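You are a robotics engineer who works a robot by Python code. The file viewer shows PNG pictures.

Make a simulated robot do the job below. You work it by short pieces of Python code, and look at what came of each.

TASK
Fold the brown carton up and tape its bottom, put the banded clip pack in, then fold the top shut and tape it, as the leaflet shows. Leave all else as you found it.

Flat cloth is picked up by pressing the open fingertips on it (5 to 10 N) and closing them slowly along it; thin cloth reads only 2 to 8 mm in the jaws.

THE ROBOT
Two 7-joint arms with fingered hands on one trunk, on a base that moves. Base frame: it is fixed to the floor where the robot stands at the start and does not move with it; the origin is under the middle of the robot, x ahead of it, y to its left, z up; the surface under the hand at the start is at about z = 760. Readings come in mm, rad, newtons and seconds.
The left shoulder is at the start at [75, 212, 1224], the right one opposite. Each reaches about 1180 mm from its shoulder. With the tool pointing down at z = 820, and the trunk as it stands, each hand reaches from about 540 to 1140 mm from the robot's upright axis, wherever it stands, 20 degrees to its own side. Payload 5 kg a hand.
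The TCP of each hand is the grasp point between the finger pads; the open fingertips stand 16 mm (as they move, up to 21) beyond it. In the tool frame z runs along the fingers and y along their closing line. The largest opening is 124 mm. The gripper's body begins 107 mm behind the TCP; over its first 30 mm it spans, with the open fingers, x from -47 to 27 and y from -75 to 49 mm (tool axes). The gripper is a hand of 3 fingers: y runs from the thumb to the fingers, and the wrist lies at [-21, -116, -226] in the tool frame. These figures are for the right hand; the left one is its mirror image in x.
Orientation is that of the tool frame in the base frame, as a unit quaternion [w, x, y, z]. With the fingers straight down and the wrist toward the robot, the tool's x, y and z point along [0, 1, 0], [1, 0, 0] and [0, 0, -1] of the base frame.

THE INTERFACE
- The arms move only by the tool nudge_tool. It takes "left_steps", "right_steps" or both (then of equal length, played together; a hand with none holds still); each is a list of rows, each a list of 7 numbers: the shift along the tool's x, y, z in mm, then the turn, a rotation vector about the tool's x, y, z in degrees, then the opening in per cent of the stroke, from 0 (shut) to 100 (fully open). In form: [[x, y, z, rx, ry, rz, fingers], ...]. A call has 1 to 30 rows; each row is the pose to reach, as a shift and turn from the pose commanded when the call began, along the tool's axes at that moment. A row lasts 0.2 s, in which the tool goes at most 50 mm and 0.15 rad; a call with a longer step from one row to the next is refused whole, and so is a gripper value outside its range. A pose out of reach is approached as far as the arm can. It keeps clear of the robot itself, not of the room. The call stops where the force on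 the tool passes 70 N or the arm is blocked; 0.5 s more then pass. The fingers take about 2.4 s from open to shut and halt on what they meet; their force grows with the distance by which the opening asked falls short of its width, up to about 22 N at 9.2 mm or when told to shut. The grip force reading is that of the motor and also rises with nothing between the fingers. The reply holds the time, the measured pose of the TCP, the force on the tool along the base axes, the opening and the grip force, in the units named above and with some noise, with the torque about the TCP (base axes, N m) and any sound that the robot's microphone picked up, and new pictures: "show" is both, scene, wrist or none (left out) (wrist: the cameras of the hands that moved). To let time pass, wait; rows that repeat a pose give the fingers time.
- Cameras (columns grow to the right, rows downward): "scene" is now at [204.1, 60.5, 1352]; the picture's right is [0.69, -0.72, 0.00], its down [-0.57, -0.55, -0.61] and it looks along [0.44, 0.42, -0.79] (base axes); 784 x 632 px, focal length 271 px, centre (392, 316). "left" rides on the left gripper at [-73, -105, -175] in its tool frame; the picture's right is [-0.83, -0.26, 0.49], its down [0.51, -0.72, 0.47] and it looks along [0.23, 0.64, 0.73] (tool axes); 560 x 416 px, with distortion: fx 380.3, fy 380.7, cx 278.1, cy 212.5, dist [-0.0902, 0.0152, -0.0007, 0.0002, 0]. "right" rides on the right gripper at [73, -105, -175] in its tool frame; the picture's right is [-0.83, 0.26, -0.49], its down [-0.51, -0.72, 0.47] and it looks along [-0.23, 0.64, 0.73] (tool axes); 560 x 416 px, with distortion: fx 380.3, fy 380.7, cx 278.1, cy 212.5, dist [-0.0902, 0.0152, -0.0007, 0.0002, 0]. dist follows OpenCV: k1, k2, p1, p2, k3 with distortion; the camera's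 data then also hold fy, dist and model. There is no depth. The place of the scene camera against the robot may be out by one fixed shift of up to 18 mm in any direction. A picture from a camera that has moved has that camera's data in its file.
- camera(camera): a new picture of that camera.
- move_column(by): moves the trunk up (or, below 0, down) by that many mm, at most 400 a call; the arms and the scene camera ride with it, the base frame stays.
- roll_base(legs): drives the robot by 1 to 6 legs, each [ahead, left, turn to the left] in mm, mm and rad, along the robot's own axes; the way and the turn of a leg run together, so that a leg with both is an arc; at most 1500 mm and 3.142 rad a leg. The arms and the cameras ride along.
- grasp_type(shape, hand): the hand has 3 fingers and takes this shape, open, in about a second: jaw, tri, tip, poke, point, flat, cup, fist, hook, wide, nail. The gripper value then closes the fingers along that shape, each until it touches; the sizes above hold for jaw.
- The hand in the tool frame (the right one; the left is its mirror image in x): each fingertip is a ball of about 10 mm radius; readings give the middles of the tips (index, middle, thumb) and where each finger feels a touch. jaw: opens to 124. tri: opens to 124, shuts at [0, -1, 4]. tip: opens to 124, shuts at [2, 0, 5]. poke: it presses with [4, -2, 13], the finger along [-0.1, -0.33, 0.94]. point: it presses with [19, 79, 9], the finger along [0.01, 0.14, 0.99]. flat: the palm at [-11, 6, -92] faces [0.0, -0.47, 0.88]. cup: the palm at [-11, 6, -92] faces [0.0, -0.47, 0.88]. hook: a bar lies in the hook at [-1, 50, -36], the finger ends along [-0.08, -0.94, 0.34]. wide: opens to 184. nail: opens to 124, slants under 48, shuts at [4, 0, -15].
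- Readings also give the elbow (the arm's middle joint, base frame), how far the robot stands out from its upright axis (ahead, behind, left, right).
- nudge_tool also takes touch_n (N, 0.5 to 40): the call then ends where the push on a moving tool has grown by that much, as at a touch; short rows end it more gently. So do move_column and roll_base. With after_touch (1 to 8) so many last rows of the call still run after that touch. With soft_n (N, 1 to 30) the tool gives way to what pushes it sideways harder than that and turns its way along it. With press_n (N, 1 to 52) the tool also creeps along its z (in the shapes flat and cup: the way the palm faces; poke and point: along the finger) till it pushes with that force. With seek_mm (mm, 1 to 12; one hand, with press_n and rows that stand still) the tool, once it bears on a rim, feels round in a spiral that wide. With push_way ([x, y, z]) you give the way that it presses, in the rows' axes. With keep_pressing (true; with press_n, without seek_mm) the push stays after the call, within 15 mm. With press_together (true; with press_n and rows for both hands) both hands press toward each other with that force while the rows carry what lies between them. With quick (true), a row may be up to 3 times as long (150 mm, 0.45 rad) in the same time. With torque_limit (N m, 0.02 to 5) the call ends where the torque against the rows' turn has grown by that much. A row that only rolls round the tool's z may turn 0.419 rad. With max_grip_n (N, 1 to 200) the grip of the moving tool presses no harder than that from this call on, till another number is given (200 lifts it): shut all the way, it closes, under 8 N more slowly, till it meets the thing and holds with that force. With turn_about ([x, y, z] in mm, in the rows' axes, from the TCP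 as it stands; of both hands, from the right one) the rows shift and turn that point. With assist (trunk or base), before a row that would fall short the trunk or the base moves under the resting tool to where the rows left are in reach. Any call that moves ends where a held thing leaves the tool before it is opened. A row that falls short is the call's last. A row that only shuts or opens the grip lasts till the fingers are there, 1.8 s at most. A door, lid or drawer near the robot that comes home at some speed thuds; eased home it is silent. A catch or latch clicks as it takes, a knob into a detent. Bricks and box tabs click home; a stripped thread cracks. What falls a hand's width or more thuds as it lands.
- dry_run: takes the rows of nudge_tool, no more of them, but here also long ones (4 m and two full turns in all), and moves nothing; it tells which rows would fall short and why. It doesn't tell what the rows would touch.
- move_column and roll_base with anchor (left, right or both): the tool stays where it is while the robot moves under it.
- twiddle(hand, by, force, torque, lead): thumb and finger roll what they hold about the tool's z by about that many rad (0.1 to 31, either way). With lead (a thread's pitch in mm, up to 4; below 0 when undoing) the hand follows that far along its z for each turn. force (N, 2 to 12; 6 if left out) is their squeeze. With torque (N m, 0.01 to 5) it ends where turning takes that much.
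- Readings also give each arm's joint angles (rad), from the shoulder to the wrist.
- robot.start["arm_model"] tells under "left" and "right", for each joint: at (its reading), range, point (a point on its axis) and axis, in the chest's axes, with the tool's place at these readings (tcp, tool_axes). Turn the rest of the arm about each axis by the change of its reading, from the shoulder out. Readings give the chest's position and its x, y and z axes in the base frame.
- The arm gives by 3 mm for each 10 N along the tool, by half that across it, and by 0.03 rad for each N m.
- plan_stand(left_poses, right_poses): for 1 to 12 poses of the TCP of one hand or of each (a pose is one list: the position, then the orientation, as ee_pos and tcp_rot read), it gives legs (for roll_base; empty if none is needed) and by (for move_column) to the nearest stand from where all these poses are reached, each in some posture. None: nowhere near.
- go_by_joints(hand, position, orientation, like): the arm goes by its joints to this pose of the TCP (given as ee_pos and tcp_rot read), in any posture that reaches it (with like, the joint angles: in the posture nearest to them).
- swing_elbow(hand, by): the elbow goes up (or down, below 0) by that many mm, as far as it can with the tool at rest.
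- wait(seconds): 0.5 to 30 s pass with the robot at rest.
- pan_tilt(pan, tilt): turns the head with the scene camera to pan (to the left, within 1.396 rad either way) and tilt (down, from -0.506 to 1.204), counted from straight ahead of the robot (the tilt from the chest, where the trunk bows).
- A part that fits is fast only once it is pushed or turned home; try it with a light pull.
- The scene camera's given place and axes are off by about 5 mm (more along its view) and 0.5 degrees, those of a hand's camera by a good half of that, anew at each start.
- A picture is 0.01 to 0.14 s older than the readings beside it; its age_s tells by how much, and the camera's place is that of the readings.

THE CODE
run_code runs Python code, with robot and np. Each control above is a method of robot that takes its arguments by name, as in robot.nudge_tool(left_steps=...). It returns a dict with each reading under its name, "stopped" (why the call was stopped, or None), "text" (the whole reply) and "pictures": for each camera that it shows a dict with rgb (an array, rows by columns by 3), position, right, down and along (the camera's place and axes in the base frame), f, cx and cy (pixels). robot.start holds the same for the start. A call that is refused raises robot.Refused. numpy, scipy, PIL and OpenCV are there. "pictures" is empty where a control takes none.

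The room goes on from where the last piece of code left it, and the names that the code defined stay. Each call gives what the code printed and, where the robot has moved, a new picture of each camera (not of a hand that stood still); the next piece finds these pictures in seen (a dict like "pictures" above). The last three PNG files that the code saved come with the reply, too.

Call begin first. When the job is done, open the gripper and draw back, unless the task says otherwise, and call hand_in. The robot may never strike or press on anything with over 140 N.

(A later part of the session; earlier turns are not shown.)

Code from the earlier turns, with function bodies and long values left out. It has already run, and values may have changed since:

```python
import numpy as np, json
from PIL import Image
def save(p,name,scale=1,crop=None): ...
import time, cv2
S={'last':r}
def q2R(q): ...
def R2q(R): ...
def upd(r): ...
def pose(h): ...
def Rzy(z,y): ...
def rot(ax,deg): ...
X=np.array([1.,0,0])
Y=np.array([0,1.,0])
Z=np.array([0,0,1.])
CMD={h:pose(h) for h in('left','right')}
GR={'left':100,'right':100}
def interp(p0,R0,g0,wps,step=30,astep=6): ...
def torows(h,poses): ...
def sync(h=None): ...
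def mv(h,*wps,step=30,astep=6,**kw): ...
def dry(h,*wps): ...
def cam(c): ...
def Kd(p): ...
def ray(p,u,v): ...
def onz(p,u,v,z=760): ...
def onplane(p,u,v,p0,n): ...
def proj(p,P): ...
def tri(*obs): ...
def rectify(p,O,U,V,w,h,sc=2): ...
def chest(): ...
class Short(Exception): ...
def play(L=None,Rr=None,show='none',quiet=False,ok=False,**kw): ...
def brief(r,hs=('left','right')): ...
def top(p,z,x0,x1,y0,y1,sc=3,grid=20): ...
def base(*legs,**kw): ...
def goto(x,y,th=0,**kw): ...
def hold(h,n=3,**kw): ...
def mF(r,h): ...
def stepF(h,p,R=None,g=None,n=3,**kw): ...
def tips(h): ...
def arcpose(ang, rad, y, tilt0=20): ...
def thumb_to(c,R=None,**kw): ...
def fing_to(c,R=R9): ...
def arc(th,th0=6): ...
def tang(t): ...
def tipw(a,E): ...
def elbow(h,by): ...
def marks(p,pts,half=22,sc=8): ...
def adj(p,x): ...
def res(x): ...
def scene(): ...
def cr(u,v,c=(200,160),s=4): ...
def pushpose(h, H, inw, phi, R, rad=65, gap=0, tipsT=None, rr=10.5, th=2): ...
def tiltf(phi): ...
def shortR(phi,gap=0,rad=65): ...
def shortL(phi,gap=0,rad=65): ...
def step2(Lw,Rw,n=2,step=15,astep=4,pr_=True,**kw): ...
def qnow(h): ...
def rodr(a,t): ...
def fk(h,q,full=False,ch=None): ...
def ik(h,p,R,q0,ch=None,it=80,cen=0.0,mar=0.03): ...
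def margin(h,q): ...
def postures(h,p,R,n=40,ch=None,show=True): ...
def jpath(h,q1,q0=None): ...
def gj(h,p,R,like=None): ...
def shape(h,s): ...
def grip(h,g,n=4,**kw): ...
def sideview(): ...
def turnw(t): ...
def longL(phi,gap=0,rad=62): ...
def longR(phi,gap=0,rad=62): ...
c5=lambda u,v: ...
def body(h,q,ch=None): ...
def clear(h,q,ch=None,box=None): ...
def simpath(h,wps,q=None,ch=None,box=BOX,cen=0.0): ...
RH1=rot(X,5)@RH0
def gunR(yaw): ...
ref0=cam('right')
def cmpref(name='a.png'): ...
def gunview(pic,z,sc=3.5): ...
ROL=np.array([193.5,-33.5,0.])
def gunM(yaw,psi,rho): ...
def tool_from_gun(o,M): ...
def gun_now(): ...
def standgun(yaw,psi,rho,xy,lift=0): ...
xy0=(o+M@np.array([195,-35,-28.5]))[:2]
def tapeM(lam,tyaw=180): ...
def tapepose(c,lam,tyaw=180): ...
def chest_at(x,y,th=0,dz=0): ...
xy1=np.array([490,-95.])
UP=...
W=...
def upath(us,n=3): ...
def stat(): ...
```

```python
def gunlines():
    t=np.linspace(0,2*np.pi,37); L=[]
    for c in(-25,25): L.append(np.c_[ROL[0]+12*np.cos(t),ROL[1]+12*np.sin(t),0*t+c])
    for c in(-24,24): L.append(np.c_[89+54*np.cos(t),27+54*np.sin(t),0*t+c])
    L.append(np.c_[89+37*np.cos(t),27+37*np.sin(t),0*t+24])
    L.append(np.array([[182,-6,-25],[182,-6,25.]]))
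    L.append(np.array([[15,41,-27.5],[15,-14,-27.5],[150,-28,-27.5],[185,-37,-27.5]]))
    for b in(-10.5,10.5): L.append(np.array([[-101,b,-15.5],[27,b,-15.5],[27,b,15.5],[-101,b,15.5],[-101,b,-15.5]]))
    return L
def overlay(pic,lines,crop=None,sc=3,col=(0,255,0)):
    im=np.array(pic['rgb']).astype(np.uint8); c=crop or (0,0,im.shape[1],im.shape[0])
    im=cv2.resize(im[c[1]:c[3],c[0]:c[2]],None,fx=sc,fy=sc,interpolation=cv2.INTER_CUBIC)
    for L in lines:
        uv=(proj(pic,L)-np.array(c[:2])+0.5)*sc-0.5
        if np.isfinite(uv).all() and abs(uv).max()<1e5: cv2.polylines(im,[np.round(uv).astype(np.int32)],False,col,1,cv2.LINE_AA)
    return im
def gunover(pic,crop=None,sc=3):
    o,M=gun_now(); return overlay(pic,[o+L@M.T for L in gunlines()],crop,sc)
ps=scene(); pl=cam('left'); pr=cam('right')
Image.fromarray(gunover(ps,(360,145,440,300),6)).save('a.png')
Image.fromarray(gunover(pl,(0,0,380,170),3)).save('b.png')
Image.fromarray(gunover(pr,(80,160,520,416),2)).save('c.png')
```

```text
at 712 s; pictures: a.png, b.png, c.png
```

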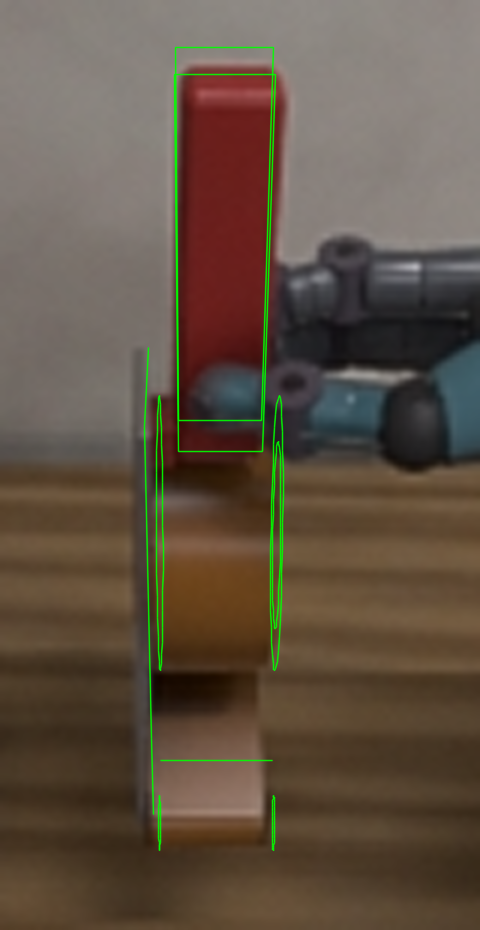

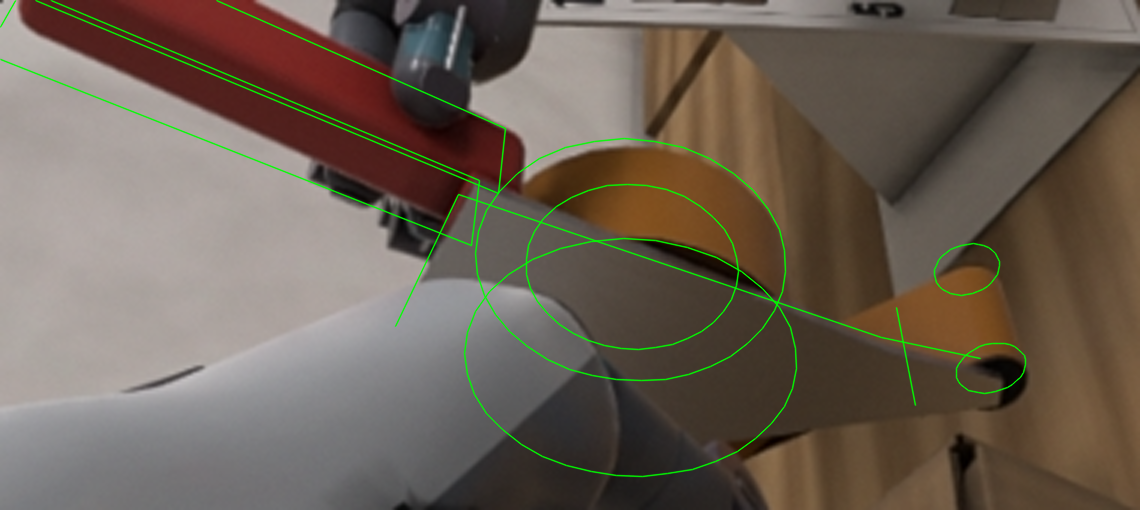

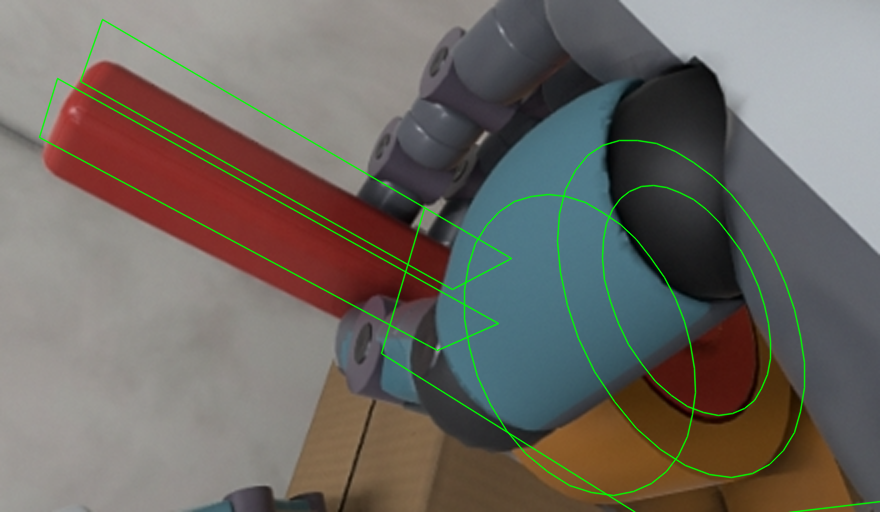

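```python
T_M0=np.column_stack([[-1,0,0],[0,1,0],[0,0,-1.]])
T_M=rot(Y,1.2)@rot(Z,-1.0)@rot(X,2)@T_M0; T_p=np.array([-2,-1,4.])
def handle_feat(pic):
    x=np.array(pic['rgb']).astype(float); m=((x[...,0]>1.7*x[...,1]+4)&(x[...,0]>30)); m[:150]=0; m[:,245:]=0; m[330:]=0; m[:,:60]=0
    n,lab,st,_=cv2.connectedComponentsWithStats(m.astype(np.uint8)); k=1+np.argmax(st[1:,4]); m=lab==k
    us=np.arange(145,238); lo=[np.where(m[:,u])[0].max() for u in us]; hi=[np.where(m[:,u])[0].min() for u in us]
    a=np.polyfit(us,lo,1); b=np.polyfit(us,hi,1); v,u=np.where(m)
    return np.array([np.polyval(a,140),np.polyval(a,240),np.polyval(b,140),np.polyval(b,240),np.sort(u*0.87+v*0.49)[:30].mean()])
print('ref',handle_feat(ref0)); print('now',handle_feat(cam('right')))
pc=np.array([430,-10,1080.])
def at_tcp(lam): return (pc,tapeM(lam)@T_M.T)
simpath('right',[at_tcp(0),at_tcp(65),at_tcp(0),at_tcp(-55)])
ims=[]
for l in (0,35,65,0,-30,-55,0):
    r=mv('right',at_tcp(l),step=20,astep=4,quiet=True); stat(); pr=cam('right'); print('   ',l,handle_feat(pr),S['last']['right_fingertips'])
```

```text
ref [259.3  309.76 192.18 246.81 200.52]
now [263.6  313.74 194.38 250.16 202.12]
[ 430.  -10. 1080.] e 0.000 [ 1.64  0.96 -1.43  2.05  2.59  0.2   0.25] m 0.27 el [  71. -604. 1110.] {'leaf': (151, 'palm'), 'table': (252, 'wrist'), 'wall': (470, 'palm'), 'box': (200, 'thumb')}
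[ 430.  -10. 1080.] e 0.000 [ 0.83  0.16 -0.15  1.72  2.2  -0.88 -0.87] m 0.56 el [ -14. -302.  796.] {'leaf': (61, 'wrist'), 'table': (110, 'fore'), 'wall': (432, 'palm'), 'box': (177, 'thumb')}
[ 430.  -10. 1080.] e 0.000 [ 1.72  0.97 -1.54  2.05  2.43  0.23  0.45] m 0.43 el [  77. -605. 1131.] {'leaf': (151, 'palm'), 'table': (252, 'wrist'), 'wall': (470, 'palm'), 'box': (200, 'thumb')}
[ 430.  -10. 1080.] e 0.001 [ 2.57  0.77 -2.35  2.    2.83 -0.12  1.28] m 0.03 el [ 119. -549. 1382.] {'leaf': (161, 'palm'), 'table': (311, 'palm'), 'wall': (438, 'cam'), 'box': (223, 'thumb')}
[ 431.1  -11.3 1078. ] F [-0.11 -0.04 -4.28] Ttool [-0.04 -0.05  0.09] w 18.6 [ 1.66  0.96 -1.46  2.05  2.53  0.2   0.32] (150, 'palm')
    0 [262.82 313.42 193.56 249.77 201.81] [[8.8, 16.5, 4.6], [-15.8, 18.0, 2.4], [0.9, -20.1, 2.9]]
[ 431.5  -10.3 1076. ] F [-0.17 -0.07 -3.96] Ttool [ 0.03 -0.04  0.2 ] w 17.6 [ 0.86  0.47 -0.41  1.9   2.   -0.39 -0.14] (122, 'palm')
    35 [243.4  310.91 170.7  242.55 202.6 ] [[7.9, 17.1, 5.4], [-15.3, 16.4, 3.1], [1.1, -20.0, 3.9]]
[ 432.9  -10.1 1077.9] F [ 0.28  0.05 -4.09] Ttool [ 0.03 -0.05  0.31] w 17.8 [ 0.84  0.18 -0.18  1.71  2.24 -0.85 -0.89] (58, 'wrist')
    65 [239.98 310.48 167.5  241.05 204.22] [[7.9, 17.1, 5.4], [-15.6, 15.6, 3.5], [1.4, -19.3, 3.0]]
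[ 432.4   -9.9 1077.3] F [ 0.28 -0.3  -4.14] Ttool [-0.01 -0.07  0.09] w 18.3 [ 1.67  0.96 -1.48  2.05  2.52  0.22  0.33] (149, 'palm')
    0 [263.18 313.35 193.26 249.57 203.75] [[8.9, 16.1, 5.0], [-15.7, 17.9, 4.2], [-1.4, -20.2, 2.9]]
[ 433.1  -10.7 1078.9] F [ 0.06 -0.01 -4.27] Ttool [-0.01 -0.04 -0.09] w 19.1 [ 2.33  0.89 -2.14  2.06  2.88  0.15  0.73] (161, 'palm')
    -30 [268.55 314.4  200.51 251.38 203.84] [[8.1, 15.5, 5.0], [-16.1, 19.3, 5.2], [-1.4, -20.2, 2.9]]
[ 432.2   -9.9 1076.8] F [-0.13 -0.01 -4.06] Ttool [-0.01 -0.01 -0.2 ] w 18.9 [ 2.57  0.77 -2.36  2.    2.88 -0.11  1.24] (158, 'palm')
    -55 [272.25 314.84 204.37 252.52 203.61] [[8.1, 15.5, 5.0], [-16.1, 19.3, 5.2], [-1.0, -20.2, 2.6]]
[ 432.2   -8.7 1078.9] F [-0.16 -0.05 -4.16] Ttool [0.   0.04 0.05] w 18.4 [ 2.11  0.91 -2.02  2.05  2.09  0.43  0.95] (150, 'palm')
    0 [251.13 312.2  180.73 246.24 202.51] [[8.1, 15.5, 5.0], [-16.3, 17.4, 3.3], [2.3, -20.5, 3.4]]
at 736 s; pictures: scene, right
```

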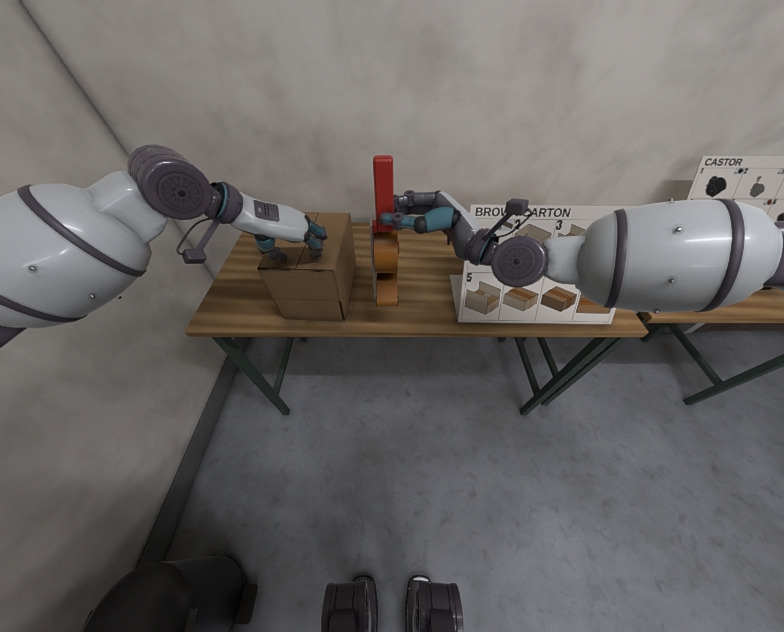

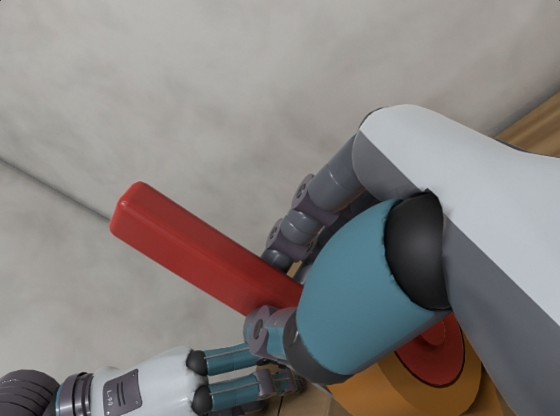

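```python
pr=cam('right'); p,R=pose('right')
def hv(delta,eps=0):
    M=R@rot(Y,eps)@rot(Z,delta)@T_M0; L=p+R@np.array([0,0,4.])+np.array([[-90,0,0],[-20,0,0.]])@M.T
    uv=proj(pr,L); return np.polyval(np.polyfit(uv[:,0],uv[:,1],1),[140,240])
print(hv(-5),hv(0),hv(5),hv(0,3))
F0=handle_feat(ref0)
def delta_now(pic=None):
    f=handle_feat(pic or cam('right')); d=((f[0]+f[2])-(f[1]+f[3]))/2-((F0[0]+F0[2])-(F0[1]+F0[3]))/2
    return d/KD
KD=((hv(5)[0]-hv(5)[1])-(hv(-5)[0]-hv(-5)[1]))/10; print(KD,delta_now(pr))
r=mv('right',([470,-10,1170],None),quiet=True)
r=goto(-210,0,anchor='left'); brief(r)
ps=scene(); Image.fromarray(top(ps,949,380,700,60,340,3)).save('a.png')
```

```text
[226.85 272.96] [212.89 269.19] [198.11 265.21] [207.58 267.76]
-2.0997406986156277 5.090996957031158
base [-210.3, 1.2, -0.0] None
t 740.0 stopped: None
  left p [451.0, 196.7, 968.0] z [ 0.43  0.07 -0.9 ] y [ 0.24 -0.97  0.03] F [1.8, 0.1, 11.6] T [-0.15, -0.02, 0.13] w 50.4 g 0.0 el [60.8, 620.9, 1077.4]
  right p [545.9, 11.7, 1167.1] z [ 0.03  1.   -0.02] y [ 1.   -0.04 -0.02] F [1.2, -0.7, -3.7] T [-0.05, 0.04, 0.05] w 18.4 g 21.8 el [188.1, -567.5, 1280.2]
   | left_still pressing with: 12
   | left_touch: [[-14.0, 35.5, 15.9], -, [-5.1, -40.6, 16.0]]
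   | right_touch: [[8.1, 10.6, 3.7], [-16.4, 9.6, 3.7], [0.3, -12.3, 3.7]]
at 740 s; pictures: scene, right, a.png
```

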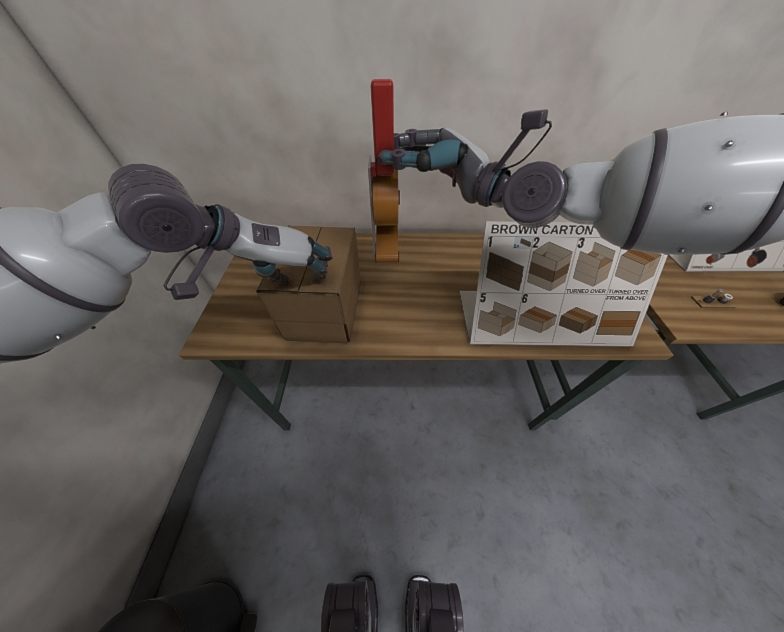

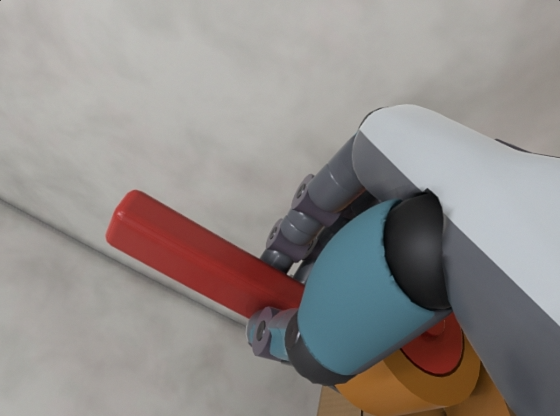

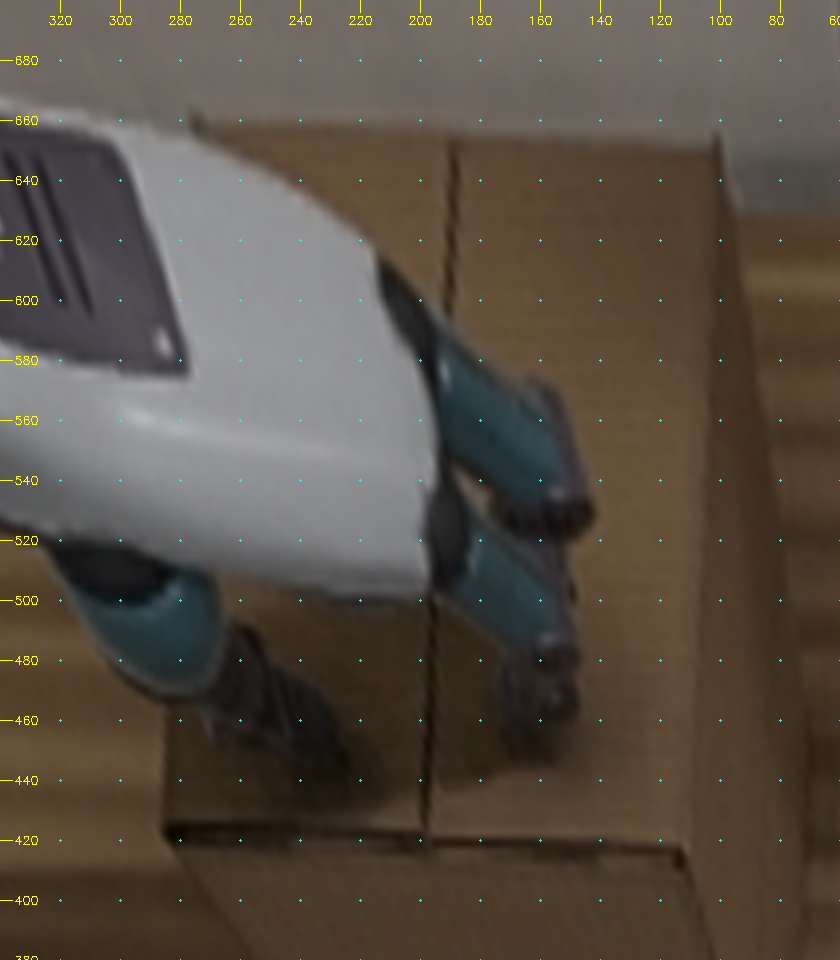

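```python
def seam(x): return 188.5+(655-x)*(10/234)
def lpress(n):
    r=hold('left',4,press_n=n,keep_pressing=True,push_way=[float(v) for v in CMD['left'][1].T@(-Z)]); print('press',r['left_ee_pos'],mF(r,'left'),[l for l in r['text'].split('\n') if 'left_touch' in l]); return r
def lrel(dz=12):
    sync('left'); p,R=CMD['left']
    r=mv('left',(p+[0,0,dz],R),step=4,quiet=True,ok=True); sync('left'); return r
lrel(20); r=mv('left',([451,197,1000],RH1),([530,seam(530)+1,1000],RH1),quiet=True)
save(cam('left'),'b.png',1.5)
for z in (982,974,968,964):
    r=stepF('left',[530,seam(530)+1,z],n=1)
lpress(18)
ps=scene(); Image.fromarray(top(ps,949,380,700,60,340,3)).save('a.png')
```

```text
[529.5 195.7 981.9] F [-0.3  0.3  1.9] T [0.01, 0.0, -0.02] w 49.9 g 0.1 | oF [-0.5 -0.4 -4.8] left_touch: [[-12.5, 35.8, 16.3], -, [-3.9, -41.7, 16.1]] right_touch: [[8.1, 10.4, 4.7], [-16.0, 10.2, 3.2], [0.9, -11.5, 3.0]]
[530.5 195.9 975.2] F [1.3 0.3 5.1] T [-0.03, -0.01, -0.02] w 48.5 g 0.0 | oF [ 0.2  0.1 -5.5] left_touch: [[-14.5, 35.8, 16.9], -, [-3.7, -39.9, 15.7]] right_touch: [[8.4, 9.8, 4.6], [-15.7, 10.0, 3.4], [0.4, -11.7, 2.4]]
[529.2 195.  968.6] F [1.2 0.4 5.7] T [0.03, 0.03, 0.05] w 50.5 g 0.2 | oF [ 0.  -0.4 -4. ] left_touch: [[-12.9, 34.7, 15.9], -, [-5.0, -39.9, 15.6]] right_touch: [[8.1, 9.8, 4.2], [-16.0, 9.7, 3.0], [-0.3, -11.9, 3.1]]
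[530.7 194.3 967.6] F [ 0.9 -0.8  7.5] T [0.03, 0.0, -0.05] w 50.3 g 0.1 | oF [ 0.   0.  -3.8] left_touch: [[-13.7, 34.9, 16.5], -, [-5.6, -41.0, 15.5]] right_touch: [[7.8, 9.7, 4.6], [-16.0, 10.1, 2.3], [0.1, -11.8, 3.0]]
press [528.7, 194.9, 966.8] [-0.17  0.9  14.9 ] ['left_touch: [[-12.3, 35.4, 15.9], -, [-5.6, -41.6, 16.4]]']
at 747 s; pictures: scene, left, b.png, a.png
```

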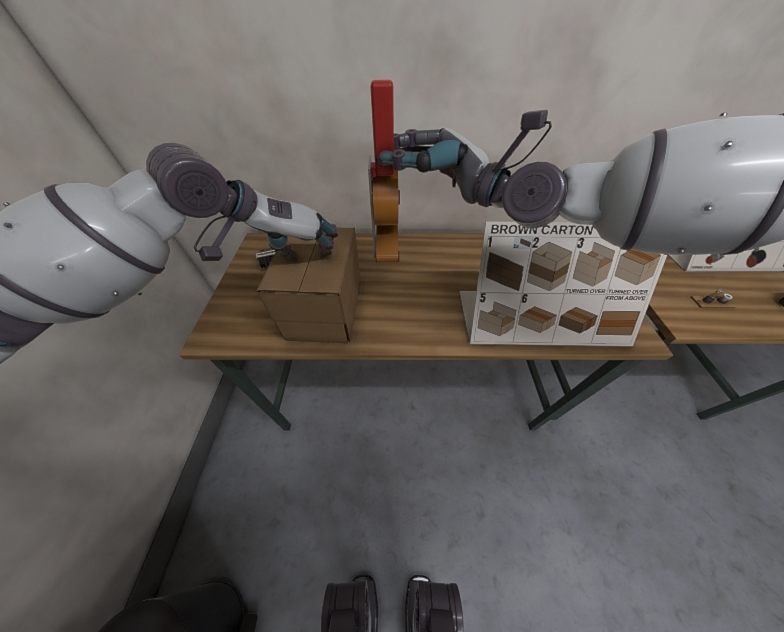

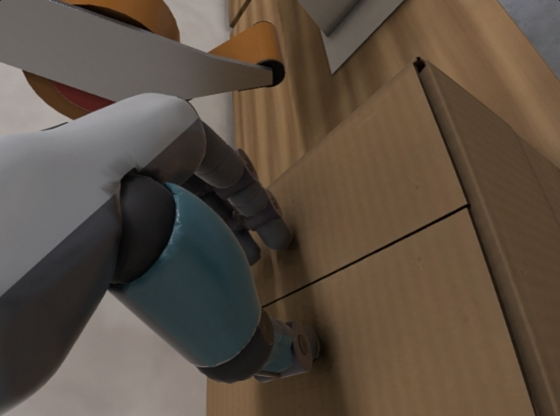

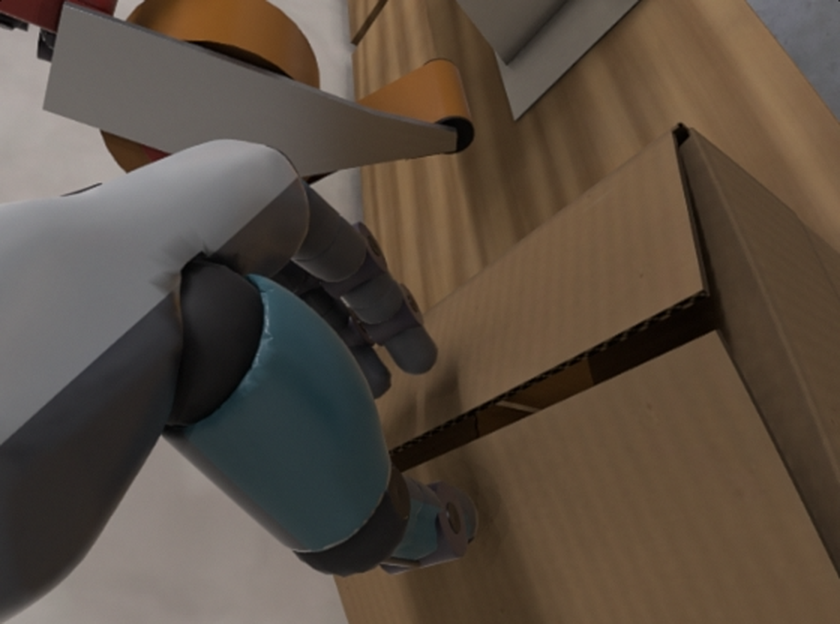

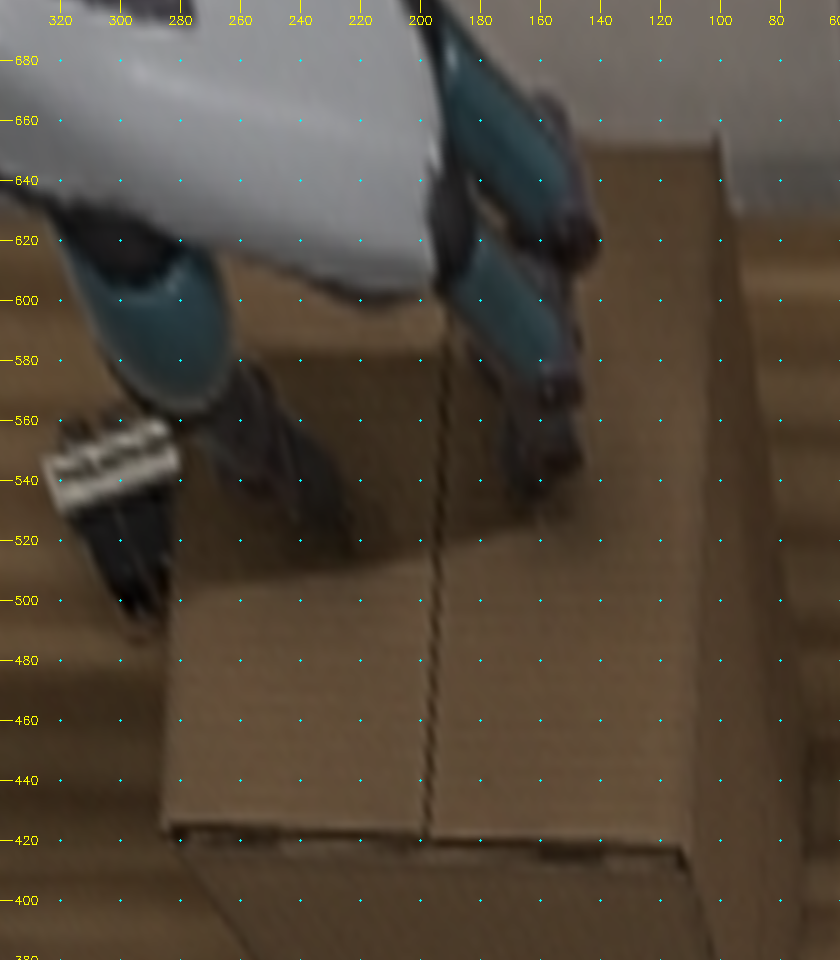

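```python
EPS=1.2; TW=2.0
def setT(delta):
    global T_M
    T_M=rot(Y,EPS)@rot(Z,delta)@rot(X,TW)@T_M0
d=delta_now(); print('delta',d); setT(d)
ps=scene(); Image.fromarray(gunover(ps,(350,70,430,275),5)).save('a.png')
Image.fromarray(gunover(cam('left'),(0,0,330,140),4)).save('b.png')
setT(-1); TY=177.5
path=[([600,20,1000],0),([705,20,1000],0),([705,186,1000],0),([705,186,891],0),([672,188,891],0),([672,188,961],0),([600,191,961],-5),([500,195,961],0),([420,198,961],40),([403,199,945],55),([403,199,880],60),([403,199,880],25)]
simpath('right',[tapepose(c,l,TY) for c,l in path],box=None)
dry('right',*[tapepose(c,l,TY) for c,l in path])
```

```text
delta 0.5855232734445698
[ 634.   15. 1196.] e 0.000 [ 2.22  0.8  -1.89  1.77  2.13  0.22  1.1 ] m 0.67 el [ 220. -531. 1275.] {'leaf': (116, 'wrist'), 'table': (359, 'wrist'), 'wall': (272, 'palm')}
[ 739.   15. 1196.] e 0.000 [ 1.76  0.63 -1.19  1.43  1.87 -0.22  1.01] m 0.99 el [ 256. -468. 1122.] {'leaf': (83, 'fore'), 'table': (282, 'elbow'), 'wall': (167, 'palm')}
[ 739.  181. 1196.] e 0.000 [ 2.21  0.38 -1.91  1.35  2.11  0.23  1.24] m 0.65 el [ 319. -357. 1283.] {'leaf': (132, 'fore'), 'table': (358, 'wrist'), 'wall': (167, 'palm')}
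[ 739.  181. 1087.] e 0.000 [ 2.03  0.37 -1.87  1.29  1.91  0.29  1.3 ] m 0.70 el [ 323. -351. 1202.] {'leaf': (47, 'fore'), 'table': (250, 'wrist'), 'wall': (167, 'palm')}
[ 706.  183. 1087.] e 0.000 [ 2.07  0.4  -1.93  1.41  2.1   0.36  1.14] m 0.63 el [ 319. -365. 1221.] {'leaf': (62, 'fore'), 'table': (250, 'wrist'), 'wall': (200, 'palm')}
[ 706.  183. 1157.] e 0.000 [ 2.19  0.41 -1.96  1.46  2.24  0.33  1.1 ] m 0.61 el [ 316. -370. 1274.] {'leaf': (114, 'fore'), 'table': (320, 'wrist'), 'wall': (200, 'palm')}
[ 651.  185. 1153.] e 0.000 [ 2.3   0.43 -2.08  1.64  2.47  0.42  1.02] m 0.39 el [ 304. -381. 1320.] {'leaf': (151, 'fore'), 'table': (327, 'wrist'), 'wall': (255, 'palm')}
[ 534.  190. 1157.] e 0.000 [ 2.41  0.45 -2.19  1.96  2.59  0.7   0.85] m 0.27 el [ 288. -395. 1360.] {'leaf': (209, 'fore'), 'table': (320, 'wrist'), 'wall': (372, 'palm')}
[ 321.  198. 1133.] e 0.000 [ 2.3   0.37 -2.32  2.28  2.18  1.38  0.26] m 0.23 el [ 314. -358. 1314.] {'leaf': (251, 'fore'), 'table': (260, 'wrist'), 'wall': (481, 'elbow')}
[ 262.  201. 1085.] e 0.000 [ 2.2   0.28 -2.41  2.26  1.94  1.54  0.03] m 0.16 el [ 330. -321. 1268.] {'leaf': (236, 'fore'), 'table': (223, 'wrist'), 'wall': (464, 'elbow')}
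[ 251.  202. 1008.] e 0.000 [ 2.07  0.22 -2.49  2.14  1.79  1.61 -0.03] m 0.08 el [ 337. -296. 1206.] {'leaf': (199, 'fore'), 'table': (169, 'wrist'), 'wall': (458, 'elbow')}
[ 351.  197. 1072.] e 0.000 [ 2.23  0.36 -2.33  2.22  2.27  1.31  0.44] m 0.23 el [ 319. -357. 1281.] {'leaf': (226, 'fore'), 'table': (223, 'wrist'), 'wall': (476, 'elbow')}
every row is in reach
right fingertips at the last pose, as now bent (base frame): [[361.0, 201.0, 1087.0], [372.0, 198.0, 1066.0], [332.0, 201.0, 1064.0]]
at 747 s; pictures: scene, a.png, b.png
```

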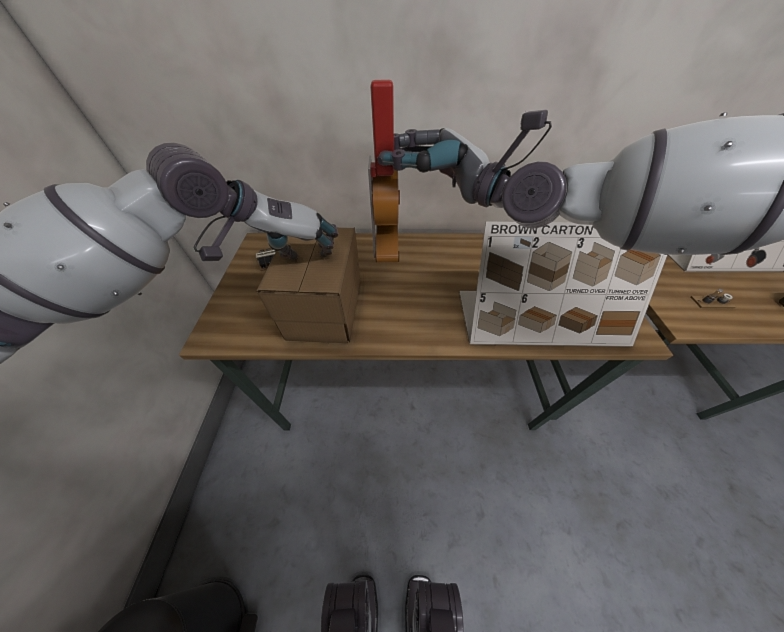

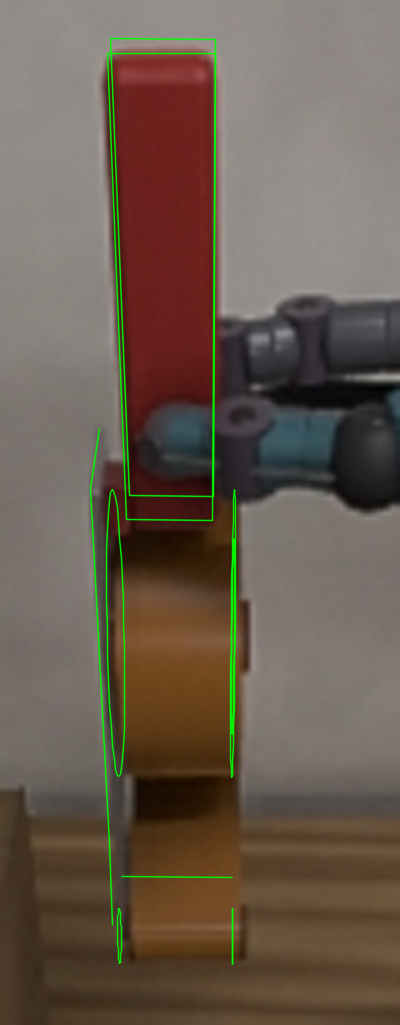

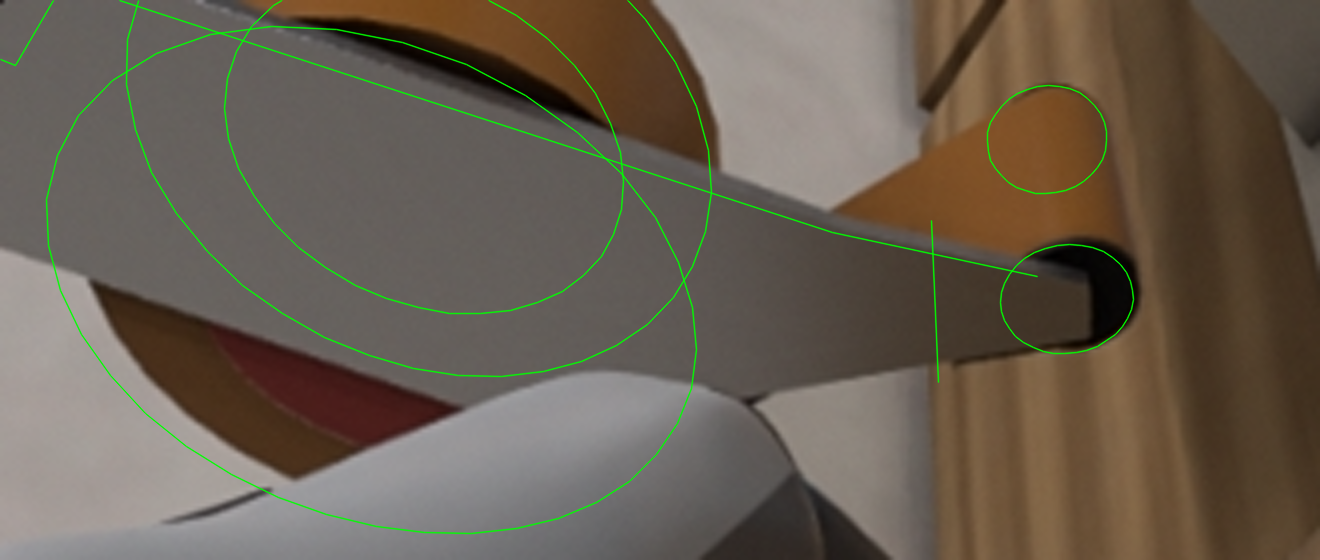

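```python
EPS=0.0; TW=1.5; setT(0)
r=mv('right',*[tapepose(c,l,TY) for c,l in (([600,20,1000],0),([705,20,1000],0),([705,186,1000],0))],step=20,quiet=True); stat()
d=delta_now(); print('delta',d); setT(d)
ps=scene(); Image.fromarray(gunover(ps,(270,80,370,250),5)).save('a.png'); setT(0)
```

```text
[ 735.9  180.3 1197.9] F [ 0.    0.08 -3.94] Ttool [ 0.01 -0.03  0.08] w 19.4 [ 1.72  0.36 -1.13  1.35  1.07 -0.23  1.68] (74, 'fore')
delta 0.3208298033497708
at 753 s; pictures: scene, right, a.png
```

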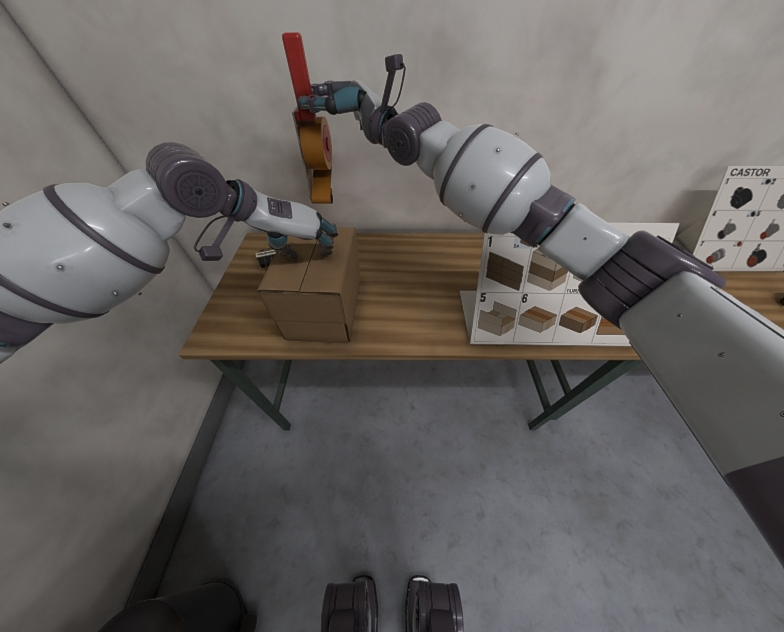

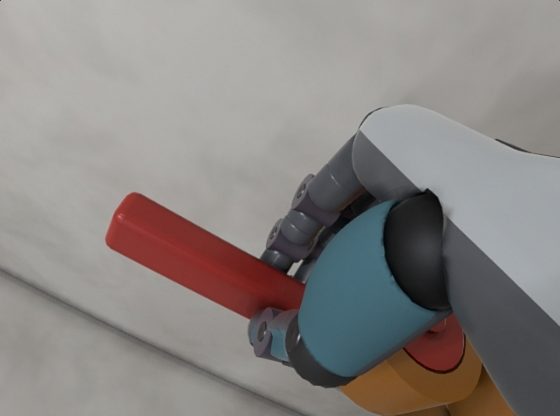

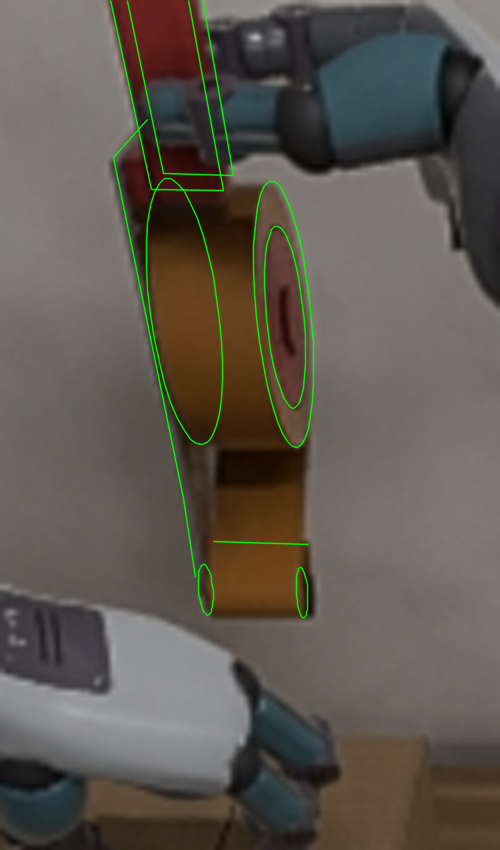

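```python
elbow('right',130); print(clear('right',qnow('right')))
EPS=-0.6; setT(0)
for z in (960,925,891):
    r=mv('right',tapepose([700,186.5,z],0,TY),step=15,quiet=True); stat()
    if clear('right',qnow('right'))['leaf'][0]<35: elbow('right',50)
print(delta_now())
```

```text
elbow [313.4, -370.8, 1173.4] None [1012.0, 263.0, 683.0, 455.0]
{'leaf': (93, 'fore'), 'table': (318, 'elbow'), 'wall': (169, 'palm')}
[ 732.1  180.7 1156. ] F [-0.02  0.14 -4.  ] Ttool [-0.   -0.01  0.07] w 18.3 [ 1.81  0.4  -1.38  1.35  0.17 -0.07  2.73] (57, 'fore')
[ 730.9  182.8 1121.2] F [-0.02 -0.14 -4.09] Ttool [-0.   -0.03  0.1 ] w 18.3 [ 1.74  0.39 -1.33  1.33  0.14 -0.05  2.69] (37, 'fore')
[ 730.9  180.7 1087.3] F [-0.06 -0.06 -4.13] Ttool [-0.   -0.03  0.07] w 18.3 [ 1.67  0.37 -1.29  1.3   0.12 -0.02  2.65] (21, 'fore')
elbow [292.2, -354.1, 1065.6] None [1008.0, 263.0, 683.0, 445.0]
0.7947909967812642
at 761 s; pictures: scene, right
```

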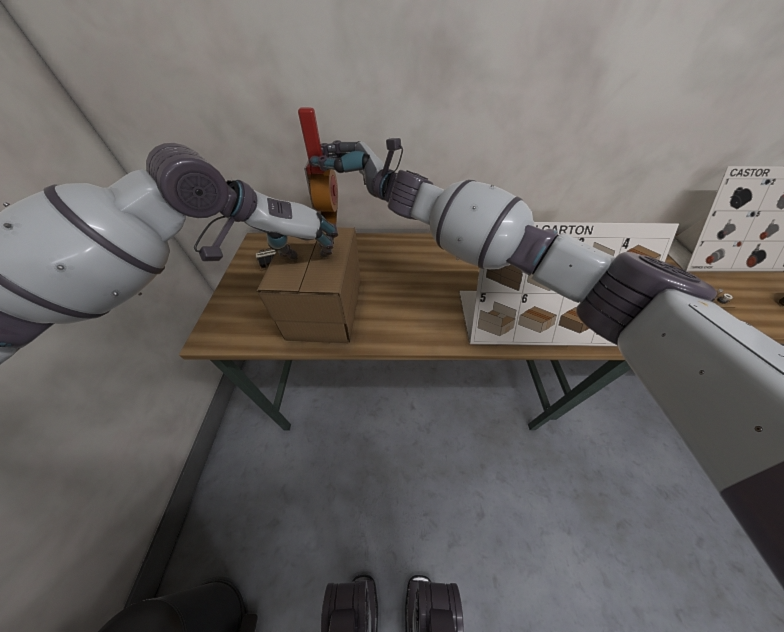

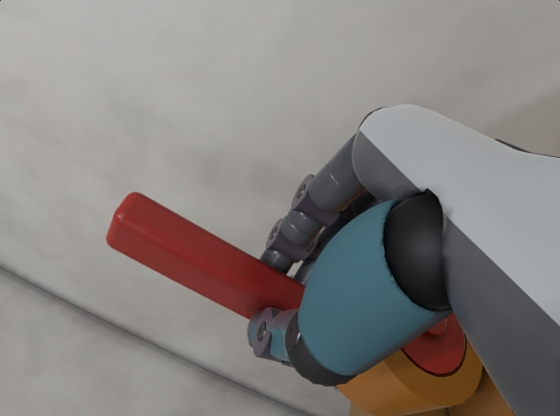

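```python
WG=np.array([0,0,-4.1])
def gstep(c,l,n=3,dl=True,**kw):
    p_,R_=tapepose(c,l,TY); s=interp(*CMD['right'],GR['right'],[(p_,R_)],6,2); s+=[s[-1]]*n
    r=play(Rr=s,quiet=True,**kw); R=pose('right')[1]
    ex=[x for x in r['text'].split('\n') if not x.startswith(('time','left_','right_','trunk','robot x','stands','chest','head','right joints','left joints'))]
    d=delta_now() if dl else 0
    p,R=pose('right'); M=R@rot(Y,EPS)@rot(Z,d)@rot(X,TW)@T_M0; rc=p+R@T_p+M@ROL
    S['rc']=rc; S['F']=mF(r,'right')-WG; S['d']=d
    print(np.array(c),l,'-> roller',rc.round(1),'F',S['F'],'T',R.T@np.array(r['right_wrist_torque']),'d %.1f'%d,'w',r['right_width'],'| L',mF(r,'left'),*ex)
    return r
for x in (685,677,673,669,664,658,652,646):
    r=gstep([x,187.5,891],0)
    if S['F'][0]>2.5: break
```

```text
[685.  187.5 891. ] 0 -> roller [678.8 189.7 892.3] F [-0.43  0.37 -0.07] T [-0.   -0.01  0.09] d 0.8 w 18.3 | L [-0.41  1.36 18.08]
[677.  187.5 891. ] 0 -> roller [676.6 188.4 892. ] F [-0.33  0.1   0.06] T [-0.01 -0.    0.07] d -0.4 w 19.2 | L [-0.46  1.44 18.12]
[673.  187.5 891. ] 0 -> roller [672.6 188.7 891.9] F [-0.26 -0.11  0.28] T [-0.03 -0.02  0.05] d -0.5 w 19.2 | L [-0.29  1.36 18.17]
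[669.  187.5 891. ] 0 -> roller [670.9 186.9 890.8] F [ 0.33 -0.06 -0.17] T [ 0.01 -0.06  0.02] d -1.2 w 18.8 | L [-0.14  0.89 18.42]
[664.  187.5 891. ] 0 -> roller [671.9 187.8 891.4] F [ 0.39  0.   -0.4 ] T [-0.   -0.02  0.01] d -2.6 w 18.8 | L [-0.61  1.23 18.08]
[658.  187.5 891. ] 0 -> roller [670.1 186.1 890.4] F [ 1.05 -0.17 -0.08] T [-0.01 -0.03 -0.06] d -4.1 w 19.1 | L [-0.37  1.14 17.37]
[652.  187.5 891. ] 0 -> roller [669.5 185.5 890.4] F [ 0.94 -0.27 -0.02] T [-0.03 -0.02 -0.11] d -5.4 w 19.2 | L [-0.74  1.18 18.48]
[646.  187.5 891. ] 0 -> roller [668.1 186.6 889.9] F [ 1.35 -0.29  0.11] T [-0.04 -0.03 -0.22] d -6.8 w 19.2 | L [-0.7   1.2  18.31]
at 771 s; pictures: scene, right
```

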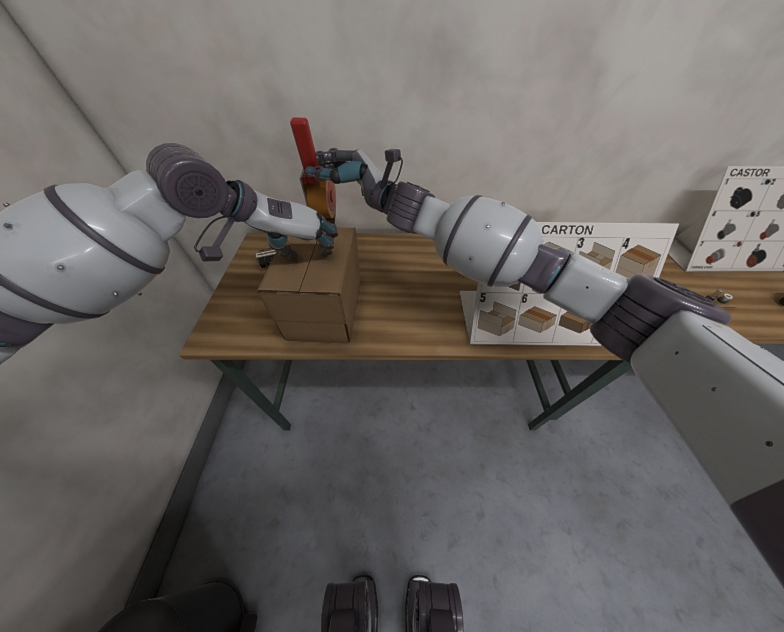

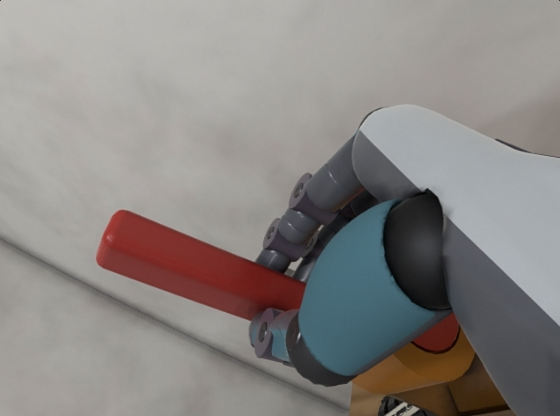

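```python
def gpress(c,lam_hand,over,n=3,**kw):
    # place the TCP as for a gun at lean lam_hand+over with the roller at c, but turn the hand back by 'over'
    M=tapeM(lam_hand+over,TY); o=np.array(c)-M@ROL; R_=tapeM(lam_hand,TY)@T_M.T; p_=o-R_@T_p
    s=interp(*CMD['right'],GR['right'],[(p_,R_)],6,2); s+=[s[-1]]*n
    r=play(Rr=s,quiet=True,**kw)
    ex=[x for x in r['text'].split('\n') if not x.startswith(('time','left_','right_','trunk','robot x','stands','chest','head','right joints','left joints'))]
    d=delta_now(); p,R=pose('right'); M=R@rot(Y,EPS)@rot(Z,d)@rot(X,TW)@T_M0; rc=p+R@T_p+M@ROL
    S['rc']=rc; S['F']=mF(r,'right')-WG; S['d']=d
    print(np.array(c),lam_hand,over,'-> roller',rc.round(1),'F',S['F'],'T',R.T@np.array(r['right_wrist_torque']),'d %.1f'%d,'w',r['right_width'],'| L',mF(r,'left'),*ex)
    return r
for ov in (9,11.5,14):
    r=gpress([671.5,187.5,891],7-ov,ov,n=5)
    if S['F'][0]>2.6 or S['d']<-14: break
OV=ov
for z in (895,900,906):
    r=gpress([671.5,187.5,z],7-OV,OV,n=5)
print(qnow('right'))
```

```text
[671.5 187.5 891. ] -2 9 -> roller [669.4 186.7 892.3] F [ 1.92 -0.05 -0.44] T [-0.02 -0.03 -0.29] d -8.1 w 18.8 | L [-0.86  1.13 18.56]
[671.5 187.5 891. ] -4.5 11.5 -> roller [667.3 186.  892.6] F [ 3.05 -0.22 -0.24] T [-0.04 -0.05 -0.4 ] d -10.1 w 19.4 | L [-1.22  1.13 18.07]
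[671.5 187.5 895. ] -4.5 11.5 -> roller [667.2 186.2 896.1] F [ 2.54 -0.2  -0.06] T [-0.03 -0.07 -0.42] d -10.5 w 19.4 | L [-1.02  0.78 18.37]
[671.5 187.5 900. ] -4.5 11.5 -> roller [669.3 185.6 903.2] F [ 2.55 -0.18 -0.1 ] T [-0.02 -0.03 -0.46] d -10.5 w 19.4 | L [-0.99  0.73 18.64]
[671.5 187.5 906. ] -4.5 11.5 -> roller [667.6 185.6 908.1] F [ 2.76 -0.34 -0.27] T [-0.04 -0.01 -0.37] d -10.4 w 19.3 | L [-0.32  0.92 18.71]
[ 1.68  0.45 -1.3   1.51  0.29 -0.18  2.56]
at 778 s; pictures: scene, right
```

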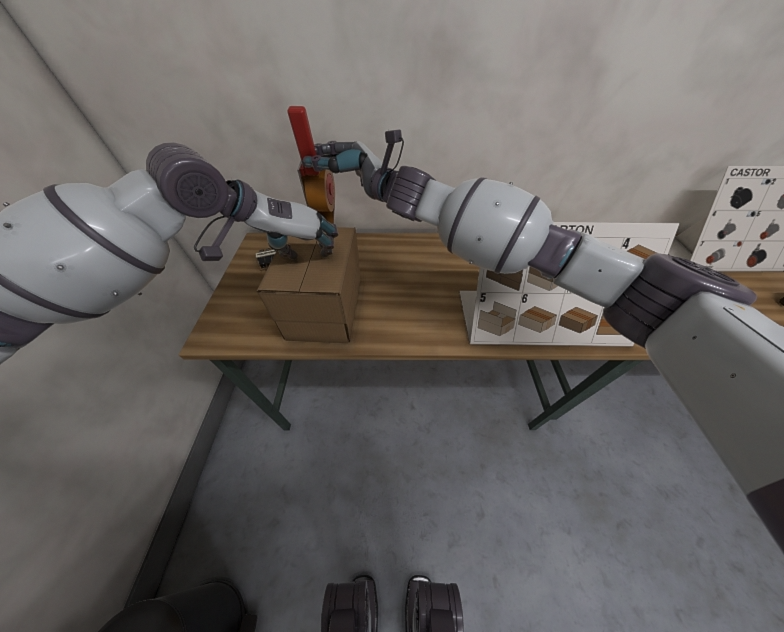

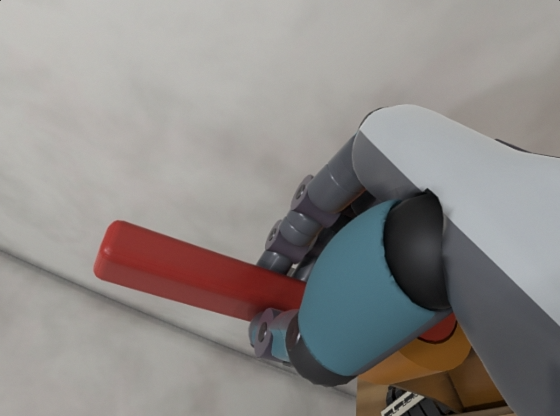

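```python
for z in (916,926,936):
    r=gpress([671.5,187.5,z],7-OV,OV,n=0)
for ov in (7,3,0):
    r=gpress([671.5,187.5,937],5-ov,ov,n=2)
for z in (950,965,985):
    r=gpress([672,187.5,z],3,0,n=2)
ps=scene(); save(ps,'a.png',8,crop=(280,150,380,270))
```

```text
[671.5 187.5 916. ] -4.5 11.5 -> roller [668.5 185.8 917.5] F [ 2.8 -0.7  0. ] T [-0.02 -0.05 -0.39] d -10.2 w 19.3 | L [-0.8  0.8 18.4]
[671.5 187.5 926. ] -4.5 11.5 -> roller [668.4 185.9 927.8] F [ 2.   0.  -0.6] T [-0.03 -0.05 -0.34] d -10.4 w 19.3 | L [-1.7  0.8 18.7]
[671.5 187.5 936. ] -4.5 11.5 -> roller [667.7 185.3 938.8] F [ 3.4 -0.6  0.4] T [-0.02 -0.03 -0.41] d -10.2 w 19.3 | L [-0.6  2.  18.7]
[671.5 187.5 937. ] -2 7 -> roller [670.7 186.6 937.6] F [ 2.3  -0.01  0.09] T [ 0.   -0.   -0.26] d -6.8 w 19.3 | L [-1.34  0.69 18.64]
[671.5 187.5 937. ] 2 3 -> roller [673.2 186.9 937.7] F [ 1.47 -0.07 -0.06] T [ 0.03  0.   -0.17] d -3.4 w 18.8 | L [-0.56  0.83 18.04]
[671.5 187.5 937. ] 5 0 -> roller [675.4 187.3 937.7] F [ 1.43 -0.39  0.13] T [-0.03  0.   -0.09] d -1.0 w 18.8 | L [-0.46  0.94 17.66]
[672.  187.5 950. ] 3 0 -> roller [672.2 186.6 952.2] F [0.58 0.31 0.12] T [-0.06  0.01 -0.05] d -0.5 w 19.0 | L [-0.73  0.28 17.94]
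[672.  187.5 965. ] 3 0 -> roller [658.4 188.1 967.8] F [ 0.07  0.15 -0.17] T [ 0.02 -0.04  0.1 ] d 3.7 w 19.4 | L [-0.45 -0.04 17.75]
[672.  187.5 985. ] 3 0 -> roller [669.1 186.5 985.9] F [-0.23  0.14 -0.01] T [ 0.   -0.04  0.08] d 0.1 w 18.9 | L [-0.24  0.58 18.47]
at 787 s; pictures: scene, right, a.png
```

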